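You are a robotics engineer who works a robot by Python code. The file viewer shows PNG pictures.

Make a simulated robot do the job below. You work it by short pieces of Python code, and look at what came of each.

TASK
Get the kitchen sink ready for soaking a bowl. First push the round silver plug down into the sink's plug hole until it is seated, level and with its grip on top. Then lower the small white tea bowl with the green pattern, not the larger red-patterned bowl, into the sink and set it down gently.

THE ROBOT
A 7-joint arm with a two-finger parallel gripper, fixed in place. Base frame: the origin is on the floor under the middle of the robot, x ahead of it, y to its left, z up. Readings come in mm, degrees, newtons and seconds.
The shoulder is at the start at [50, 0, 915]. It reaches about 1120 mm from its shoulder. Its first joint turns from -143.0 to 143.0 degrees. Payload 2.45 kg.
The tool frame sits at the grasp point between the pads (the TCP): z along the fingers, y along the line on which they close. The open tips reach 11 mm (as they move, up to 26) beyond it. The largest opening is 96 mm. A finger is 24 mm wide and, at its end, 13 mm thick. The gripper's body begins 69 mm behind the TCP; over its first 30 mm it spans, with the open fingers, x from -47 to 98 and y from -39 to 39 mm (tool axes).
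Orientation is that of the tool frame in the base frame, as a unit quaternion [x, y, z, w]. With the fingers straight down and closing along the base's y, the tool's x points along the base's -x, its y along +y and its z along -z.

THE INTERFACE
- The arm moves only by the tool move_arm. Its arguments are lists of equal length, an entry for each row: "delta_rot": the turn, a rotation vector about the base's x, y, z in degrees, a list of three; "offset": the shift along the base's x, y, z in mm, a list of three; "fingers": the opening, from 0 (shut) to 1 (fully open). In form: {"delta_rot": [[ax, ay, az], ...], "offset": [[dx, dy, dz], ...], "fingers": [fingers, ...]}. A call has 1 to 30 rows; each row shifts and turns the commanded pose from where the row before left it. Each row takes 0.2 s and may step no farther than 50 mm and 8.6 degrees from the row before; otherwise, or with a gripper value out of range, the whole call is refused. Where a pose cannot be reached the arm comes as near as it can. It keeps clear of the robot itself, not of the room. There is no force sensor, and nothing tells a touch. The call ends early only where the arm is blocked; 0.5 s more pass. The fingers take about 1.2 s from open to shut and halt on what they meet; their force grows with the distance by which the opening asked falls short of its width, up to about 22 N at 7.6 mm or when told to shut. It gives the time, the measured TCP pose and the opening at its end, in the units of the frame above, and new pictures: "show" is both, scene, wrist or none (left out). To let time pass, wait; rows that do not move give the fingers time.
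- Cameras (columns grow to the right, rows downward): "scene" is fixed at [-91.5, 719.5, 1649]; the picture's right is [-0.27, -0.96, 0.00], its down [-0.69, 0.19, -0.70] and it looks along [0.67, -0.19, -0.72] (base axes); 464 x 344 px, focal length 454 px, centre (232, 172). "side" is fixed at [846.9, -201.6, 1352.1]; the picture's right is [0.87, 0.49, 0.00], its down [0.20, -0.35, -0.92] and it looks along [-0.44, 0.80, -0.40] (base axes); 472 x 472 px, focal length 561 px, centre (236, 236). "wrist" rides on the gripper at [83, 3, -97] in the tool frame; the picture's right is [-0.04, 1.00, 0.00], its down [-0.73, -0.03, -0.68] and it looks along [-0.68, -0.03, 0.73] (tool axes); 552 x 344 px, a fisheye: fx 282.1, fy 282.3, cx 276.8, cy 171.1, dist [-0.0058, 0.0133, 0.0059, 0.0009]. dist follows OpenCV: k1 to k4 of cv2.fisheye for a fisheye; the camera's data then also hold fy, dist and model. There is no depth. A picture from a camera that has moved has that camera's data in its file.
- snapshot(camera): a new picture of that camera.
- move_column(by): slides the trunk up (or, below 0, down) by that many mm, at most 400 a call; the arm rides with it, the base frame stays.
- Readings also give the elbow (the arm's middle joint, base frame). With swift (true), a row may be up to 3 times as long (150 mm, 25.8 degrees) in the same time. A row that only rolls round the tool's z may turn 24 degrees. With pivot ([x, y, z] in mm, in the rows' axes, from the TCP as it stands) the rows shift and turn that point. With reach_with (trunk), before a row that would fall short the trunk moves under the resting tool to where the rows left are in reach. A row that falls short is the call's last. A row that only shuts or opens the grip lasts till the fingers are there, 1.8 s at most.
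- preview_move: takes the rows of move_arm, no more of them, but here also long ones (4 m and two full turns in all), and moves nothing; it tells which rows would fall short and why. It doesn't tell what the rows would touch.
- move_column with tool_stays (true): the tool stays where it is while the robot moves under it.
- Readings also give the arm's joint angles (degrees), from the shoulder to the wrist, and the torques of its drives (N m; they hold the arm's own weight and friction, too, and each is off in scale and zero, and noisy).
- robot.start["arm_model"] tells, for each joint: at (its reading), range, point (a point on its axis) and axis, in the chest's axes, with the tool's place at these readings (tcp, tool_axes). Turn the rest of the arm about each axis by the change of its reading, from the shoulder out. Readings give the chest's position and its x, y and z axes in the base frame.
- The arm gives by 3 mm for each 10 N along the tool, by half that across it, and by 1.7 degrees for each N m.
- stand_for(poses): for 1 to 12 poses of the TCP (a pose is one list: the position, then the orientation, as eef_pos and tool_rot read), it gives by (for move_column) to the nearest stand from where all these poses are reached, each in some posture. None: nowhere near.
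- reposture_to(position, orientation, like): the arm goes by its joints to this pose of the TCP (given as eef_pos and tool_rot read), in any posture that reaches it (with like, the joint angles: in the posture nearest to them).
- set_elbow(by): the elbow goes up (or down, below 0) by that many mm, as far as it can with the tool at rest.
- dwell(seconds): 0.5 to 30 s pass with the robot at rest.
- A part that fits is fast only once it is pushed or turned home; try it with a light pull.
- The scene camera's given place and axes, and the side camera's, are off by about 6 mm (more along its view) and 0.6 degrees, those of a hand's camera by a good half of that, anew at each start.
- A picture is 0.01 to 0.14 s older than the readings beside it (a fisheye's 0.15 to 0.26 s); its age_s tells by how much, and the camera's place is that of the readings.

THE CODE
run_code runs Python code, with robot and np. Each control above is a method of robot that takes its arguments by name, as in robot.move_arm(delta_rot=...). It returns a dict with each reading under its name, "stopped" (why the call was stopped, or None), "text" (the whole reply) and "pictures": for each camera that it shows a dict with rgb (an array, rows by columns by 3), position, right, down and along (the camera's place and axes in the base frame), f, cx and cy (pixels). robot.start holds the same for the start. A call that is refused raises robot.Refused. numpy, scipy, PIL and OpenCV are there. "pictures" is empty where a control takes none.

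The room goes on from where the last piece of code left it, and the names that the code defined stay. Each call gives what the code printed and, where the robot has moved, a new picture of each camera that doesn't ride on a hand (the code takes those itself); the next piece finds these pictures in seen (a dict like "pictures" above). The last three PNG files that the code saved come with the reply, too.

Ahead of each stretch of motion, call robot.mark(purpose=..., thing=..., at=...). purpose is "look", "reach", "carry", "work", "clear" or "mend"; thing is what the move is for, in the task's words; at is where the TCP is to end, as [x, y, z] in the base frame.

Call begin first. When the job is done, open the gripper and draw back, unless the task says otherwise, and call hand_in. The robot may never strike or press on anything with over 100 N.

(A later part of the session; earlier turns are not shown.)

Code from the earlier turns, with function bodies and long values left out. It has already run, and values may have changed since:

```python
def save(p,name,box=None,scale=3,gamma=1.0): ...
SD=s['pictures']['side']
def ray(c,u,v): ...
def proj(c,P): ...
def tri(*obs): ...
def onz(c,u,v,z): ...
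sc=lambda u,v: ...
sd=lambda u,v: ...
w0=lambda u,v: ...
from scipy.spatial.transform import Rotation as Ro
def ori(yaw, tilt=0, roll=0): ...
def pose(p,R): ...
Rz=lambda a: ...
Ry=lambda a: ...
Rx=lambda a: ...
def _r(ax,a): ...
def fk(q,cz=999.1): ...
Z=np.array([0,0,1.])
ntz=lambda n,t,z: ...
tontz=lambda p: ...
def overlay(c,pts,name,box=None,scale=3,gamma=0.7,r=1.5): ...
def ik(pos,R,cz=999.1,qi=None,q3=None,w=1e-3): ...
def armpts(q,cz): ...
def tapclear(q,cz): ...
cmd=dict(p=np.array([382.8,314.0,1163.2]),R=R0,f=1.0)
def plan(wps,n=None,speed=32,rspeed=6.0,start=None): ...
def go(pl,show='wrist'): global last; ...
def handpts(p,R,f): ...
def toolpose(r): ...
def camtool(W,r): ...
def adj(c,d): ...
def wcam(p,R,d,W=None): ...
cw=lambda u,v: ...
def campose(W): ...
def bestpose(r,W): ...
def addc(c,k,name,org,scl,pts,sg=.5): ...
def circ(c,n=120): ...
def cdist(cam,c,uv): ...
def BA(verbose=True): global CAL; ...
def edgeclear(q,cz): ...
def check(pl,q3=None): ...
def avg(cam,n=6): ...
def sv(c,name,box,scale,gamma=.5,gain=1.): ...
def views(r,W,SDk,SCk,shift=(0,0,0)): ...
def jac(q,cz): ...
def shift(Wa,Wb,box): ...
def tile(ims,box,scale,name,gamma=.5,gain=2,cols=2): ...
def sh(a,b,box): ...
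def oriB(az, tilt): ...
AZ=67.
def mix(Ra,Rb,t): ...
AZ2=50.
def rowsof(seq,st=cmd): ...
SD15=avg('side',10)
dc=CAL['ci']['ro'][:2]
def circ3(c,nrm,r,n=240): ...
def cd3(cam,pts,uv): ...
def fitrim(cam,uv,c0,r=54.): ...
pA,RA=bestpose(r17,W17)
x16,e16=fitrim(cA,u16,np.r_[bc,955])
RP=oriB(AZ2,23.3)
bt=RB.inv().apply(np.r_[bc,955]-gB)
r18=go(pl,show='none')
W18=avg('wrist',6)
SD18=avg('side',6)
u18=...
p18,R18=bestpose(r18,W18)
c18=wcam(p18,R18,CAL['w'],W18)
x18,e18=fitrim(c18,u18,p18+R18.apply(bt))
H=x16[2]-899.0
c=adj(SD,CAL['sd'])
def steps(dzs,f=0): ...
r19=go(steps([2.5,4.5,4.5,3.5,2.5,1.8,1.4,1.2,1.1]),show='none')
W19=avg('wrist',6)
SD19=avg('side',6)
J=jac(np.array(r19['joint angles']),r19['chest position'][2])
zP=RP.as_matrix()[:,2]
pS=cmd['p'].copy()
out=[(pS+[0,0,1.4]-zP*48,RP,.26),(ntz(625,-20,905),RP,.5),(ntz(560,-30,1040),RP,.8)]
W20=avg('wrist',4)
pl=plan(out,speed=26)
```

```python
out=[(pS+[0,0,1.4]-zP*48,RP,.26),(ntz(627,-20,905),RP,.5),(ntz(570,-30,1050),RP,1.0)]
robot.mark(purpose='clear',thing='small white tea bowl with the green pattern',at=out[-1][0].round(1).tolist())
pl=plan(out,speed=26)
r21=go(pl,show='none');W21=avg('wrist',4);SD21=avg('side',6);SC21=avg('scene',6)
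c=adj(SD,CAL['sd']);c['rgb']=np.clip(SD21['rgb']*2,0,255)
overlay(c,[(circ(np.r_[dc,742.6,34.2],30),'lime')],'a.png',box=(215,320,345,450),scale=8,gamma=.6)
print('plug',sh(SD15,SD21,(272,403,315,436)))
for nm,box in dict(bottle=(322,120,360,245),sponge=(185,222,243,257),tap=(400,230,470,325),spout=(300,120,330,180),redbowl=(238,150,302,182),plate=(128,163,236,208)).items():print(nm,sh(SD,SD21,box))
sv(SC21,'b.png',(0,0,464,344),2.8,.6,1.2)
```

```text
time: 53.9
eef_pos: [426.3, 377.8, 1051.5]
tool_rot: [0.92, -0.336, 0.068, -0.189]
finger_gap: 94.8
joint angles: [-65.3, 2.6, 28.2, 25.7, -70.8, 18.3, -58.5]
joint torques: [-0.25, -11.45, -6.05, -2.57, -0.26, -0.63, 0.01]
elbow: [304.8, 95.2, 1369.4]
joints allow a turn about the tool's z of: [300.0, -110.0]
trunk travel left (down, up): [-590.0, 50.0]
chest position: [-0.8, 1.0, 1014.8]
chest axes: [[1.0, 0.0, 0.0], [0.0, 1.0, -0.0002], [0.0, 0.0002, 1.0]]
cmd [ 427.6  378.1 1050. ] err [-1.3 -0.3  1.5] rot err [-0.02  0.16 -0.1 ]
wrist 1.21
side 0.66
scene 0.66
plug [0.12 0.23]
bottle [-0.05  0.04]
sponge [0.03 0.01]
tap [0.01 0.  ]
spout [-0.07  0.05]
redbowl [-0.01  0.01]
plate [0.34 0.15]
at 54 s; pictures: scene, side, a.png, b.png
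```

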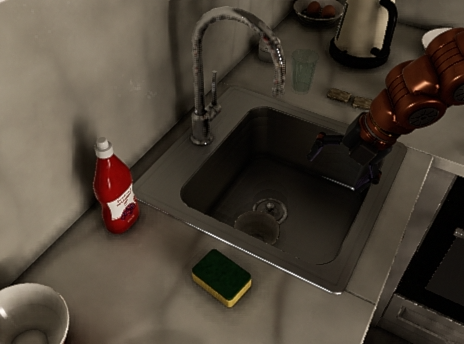

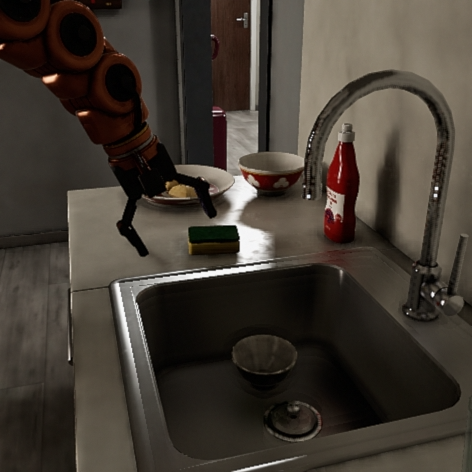

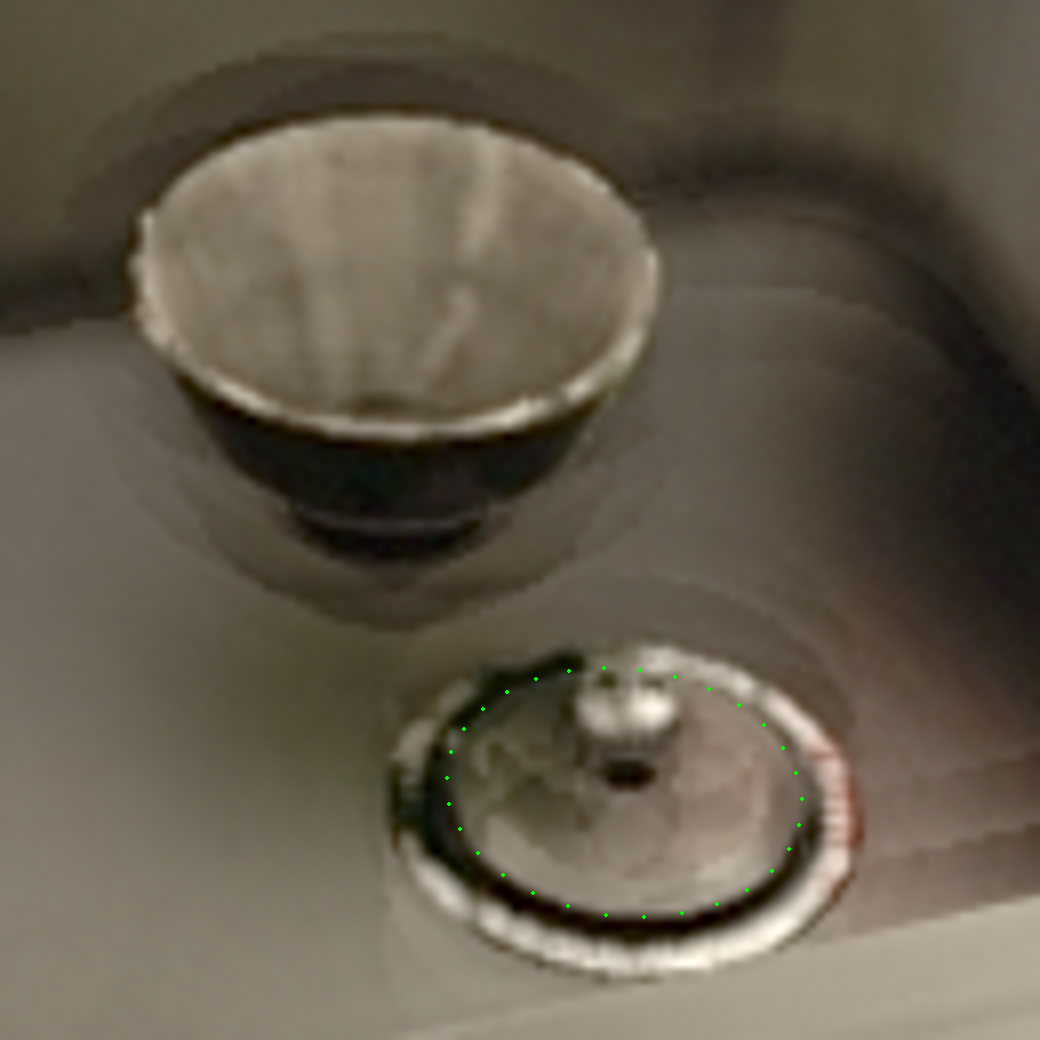

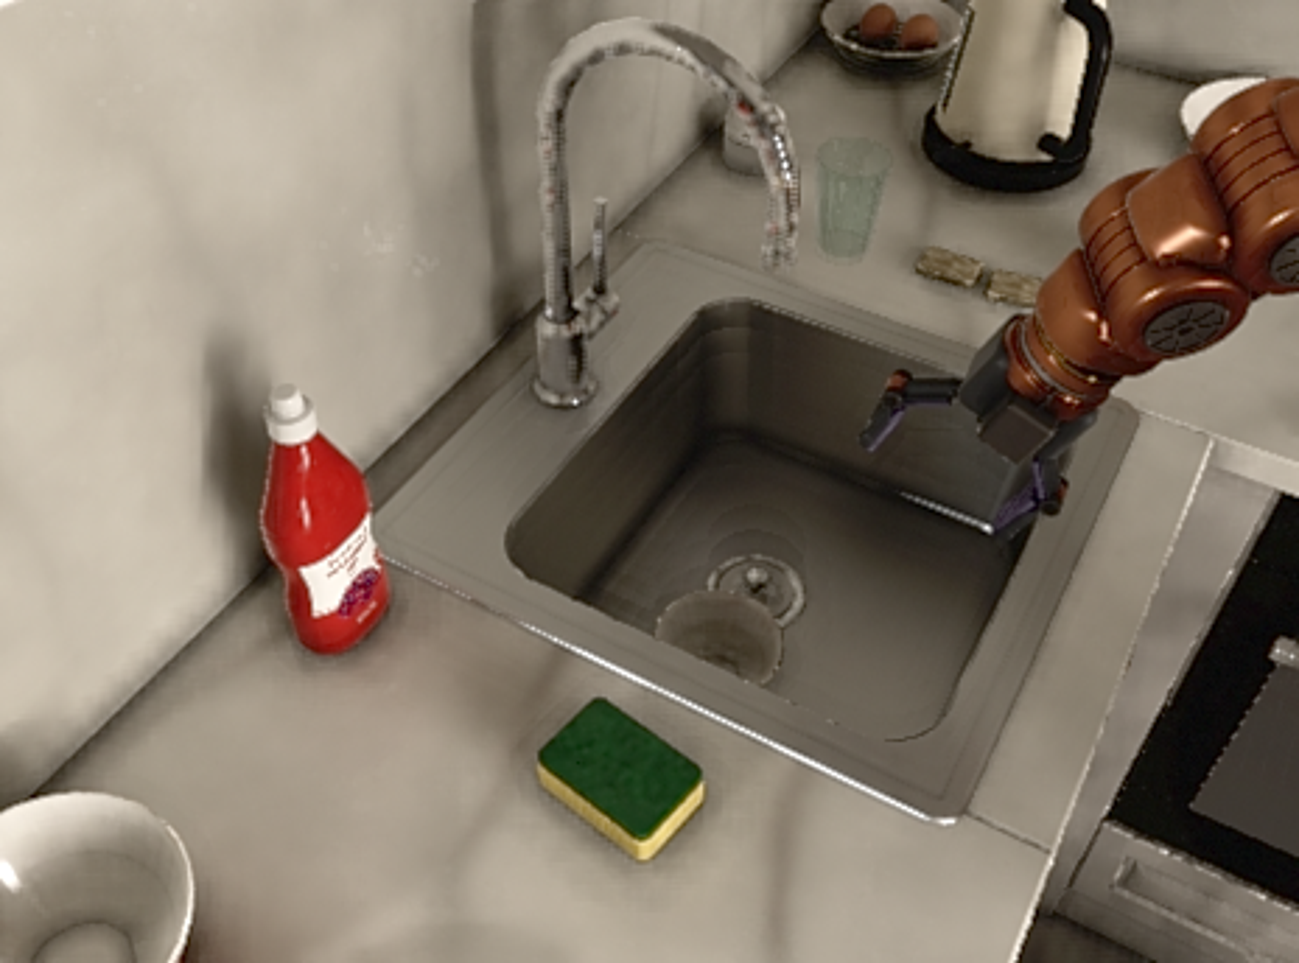

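Request:
hand_in()

```text
Handed in.
```

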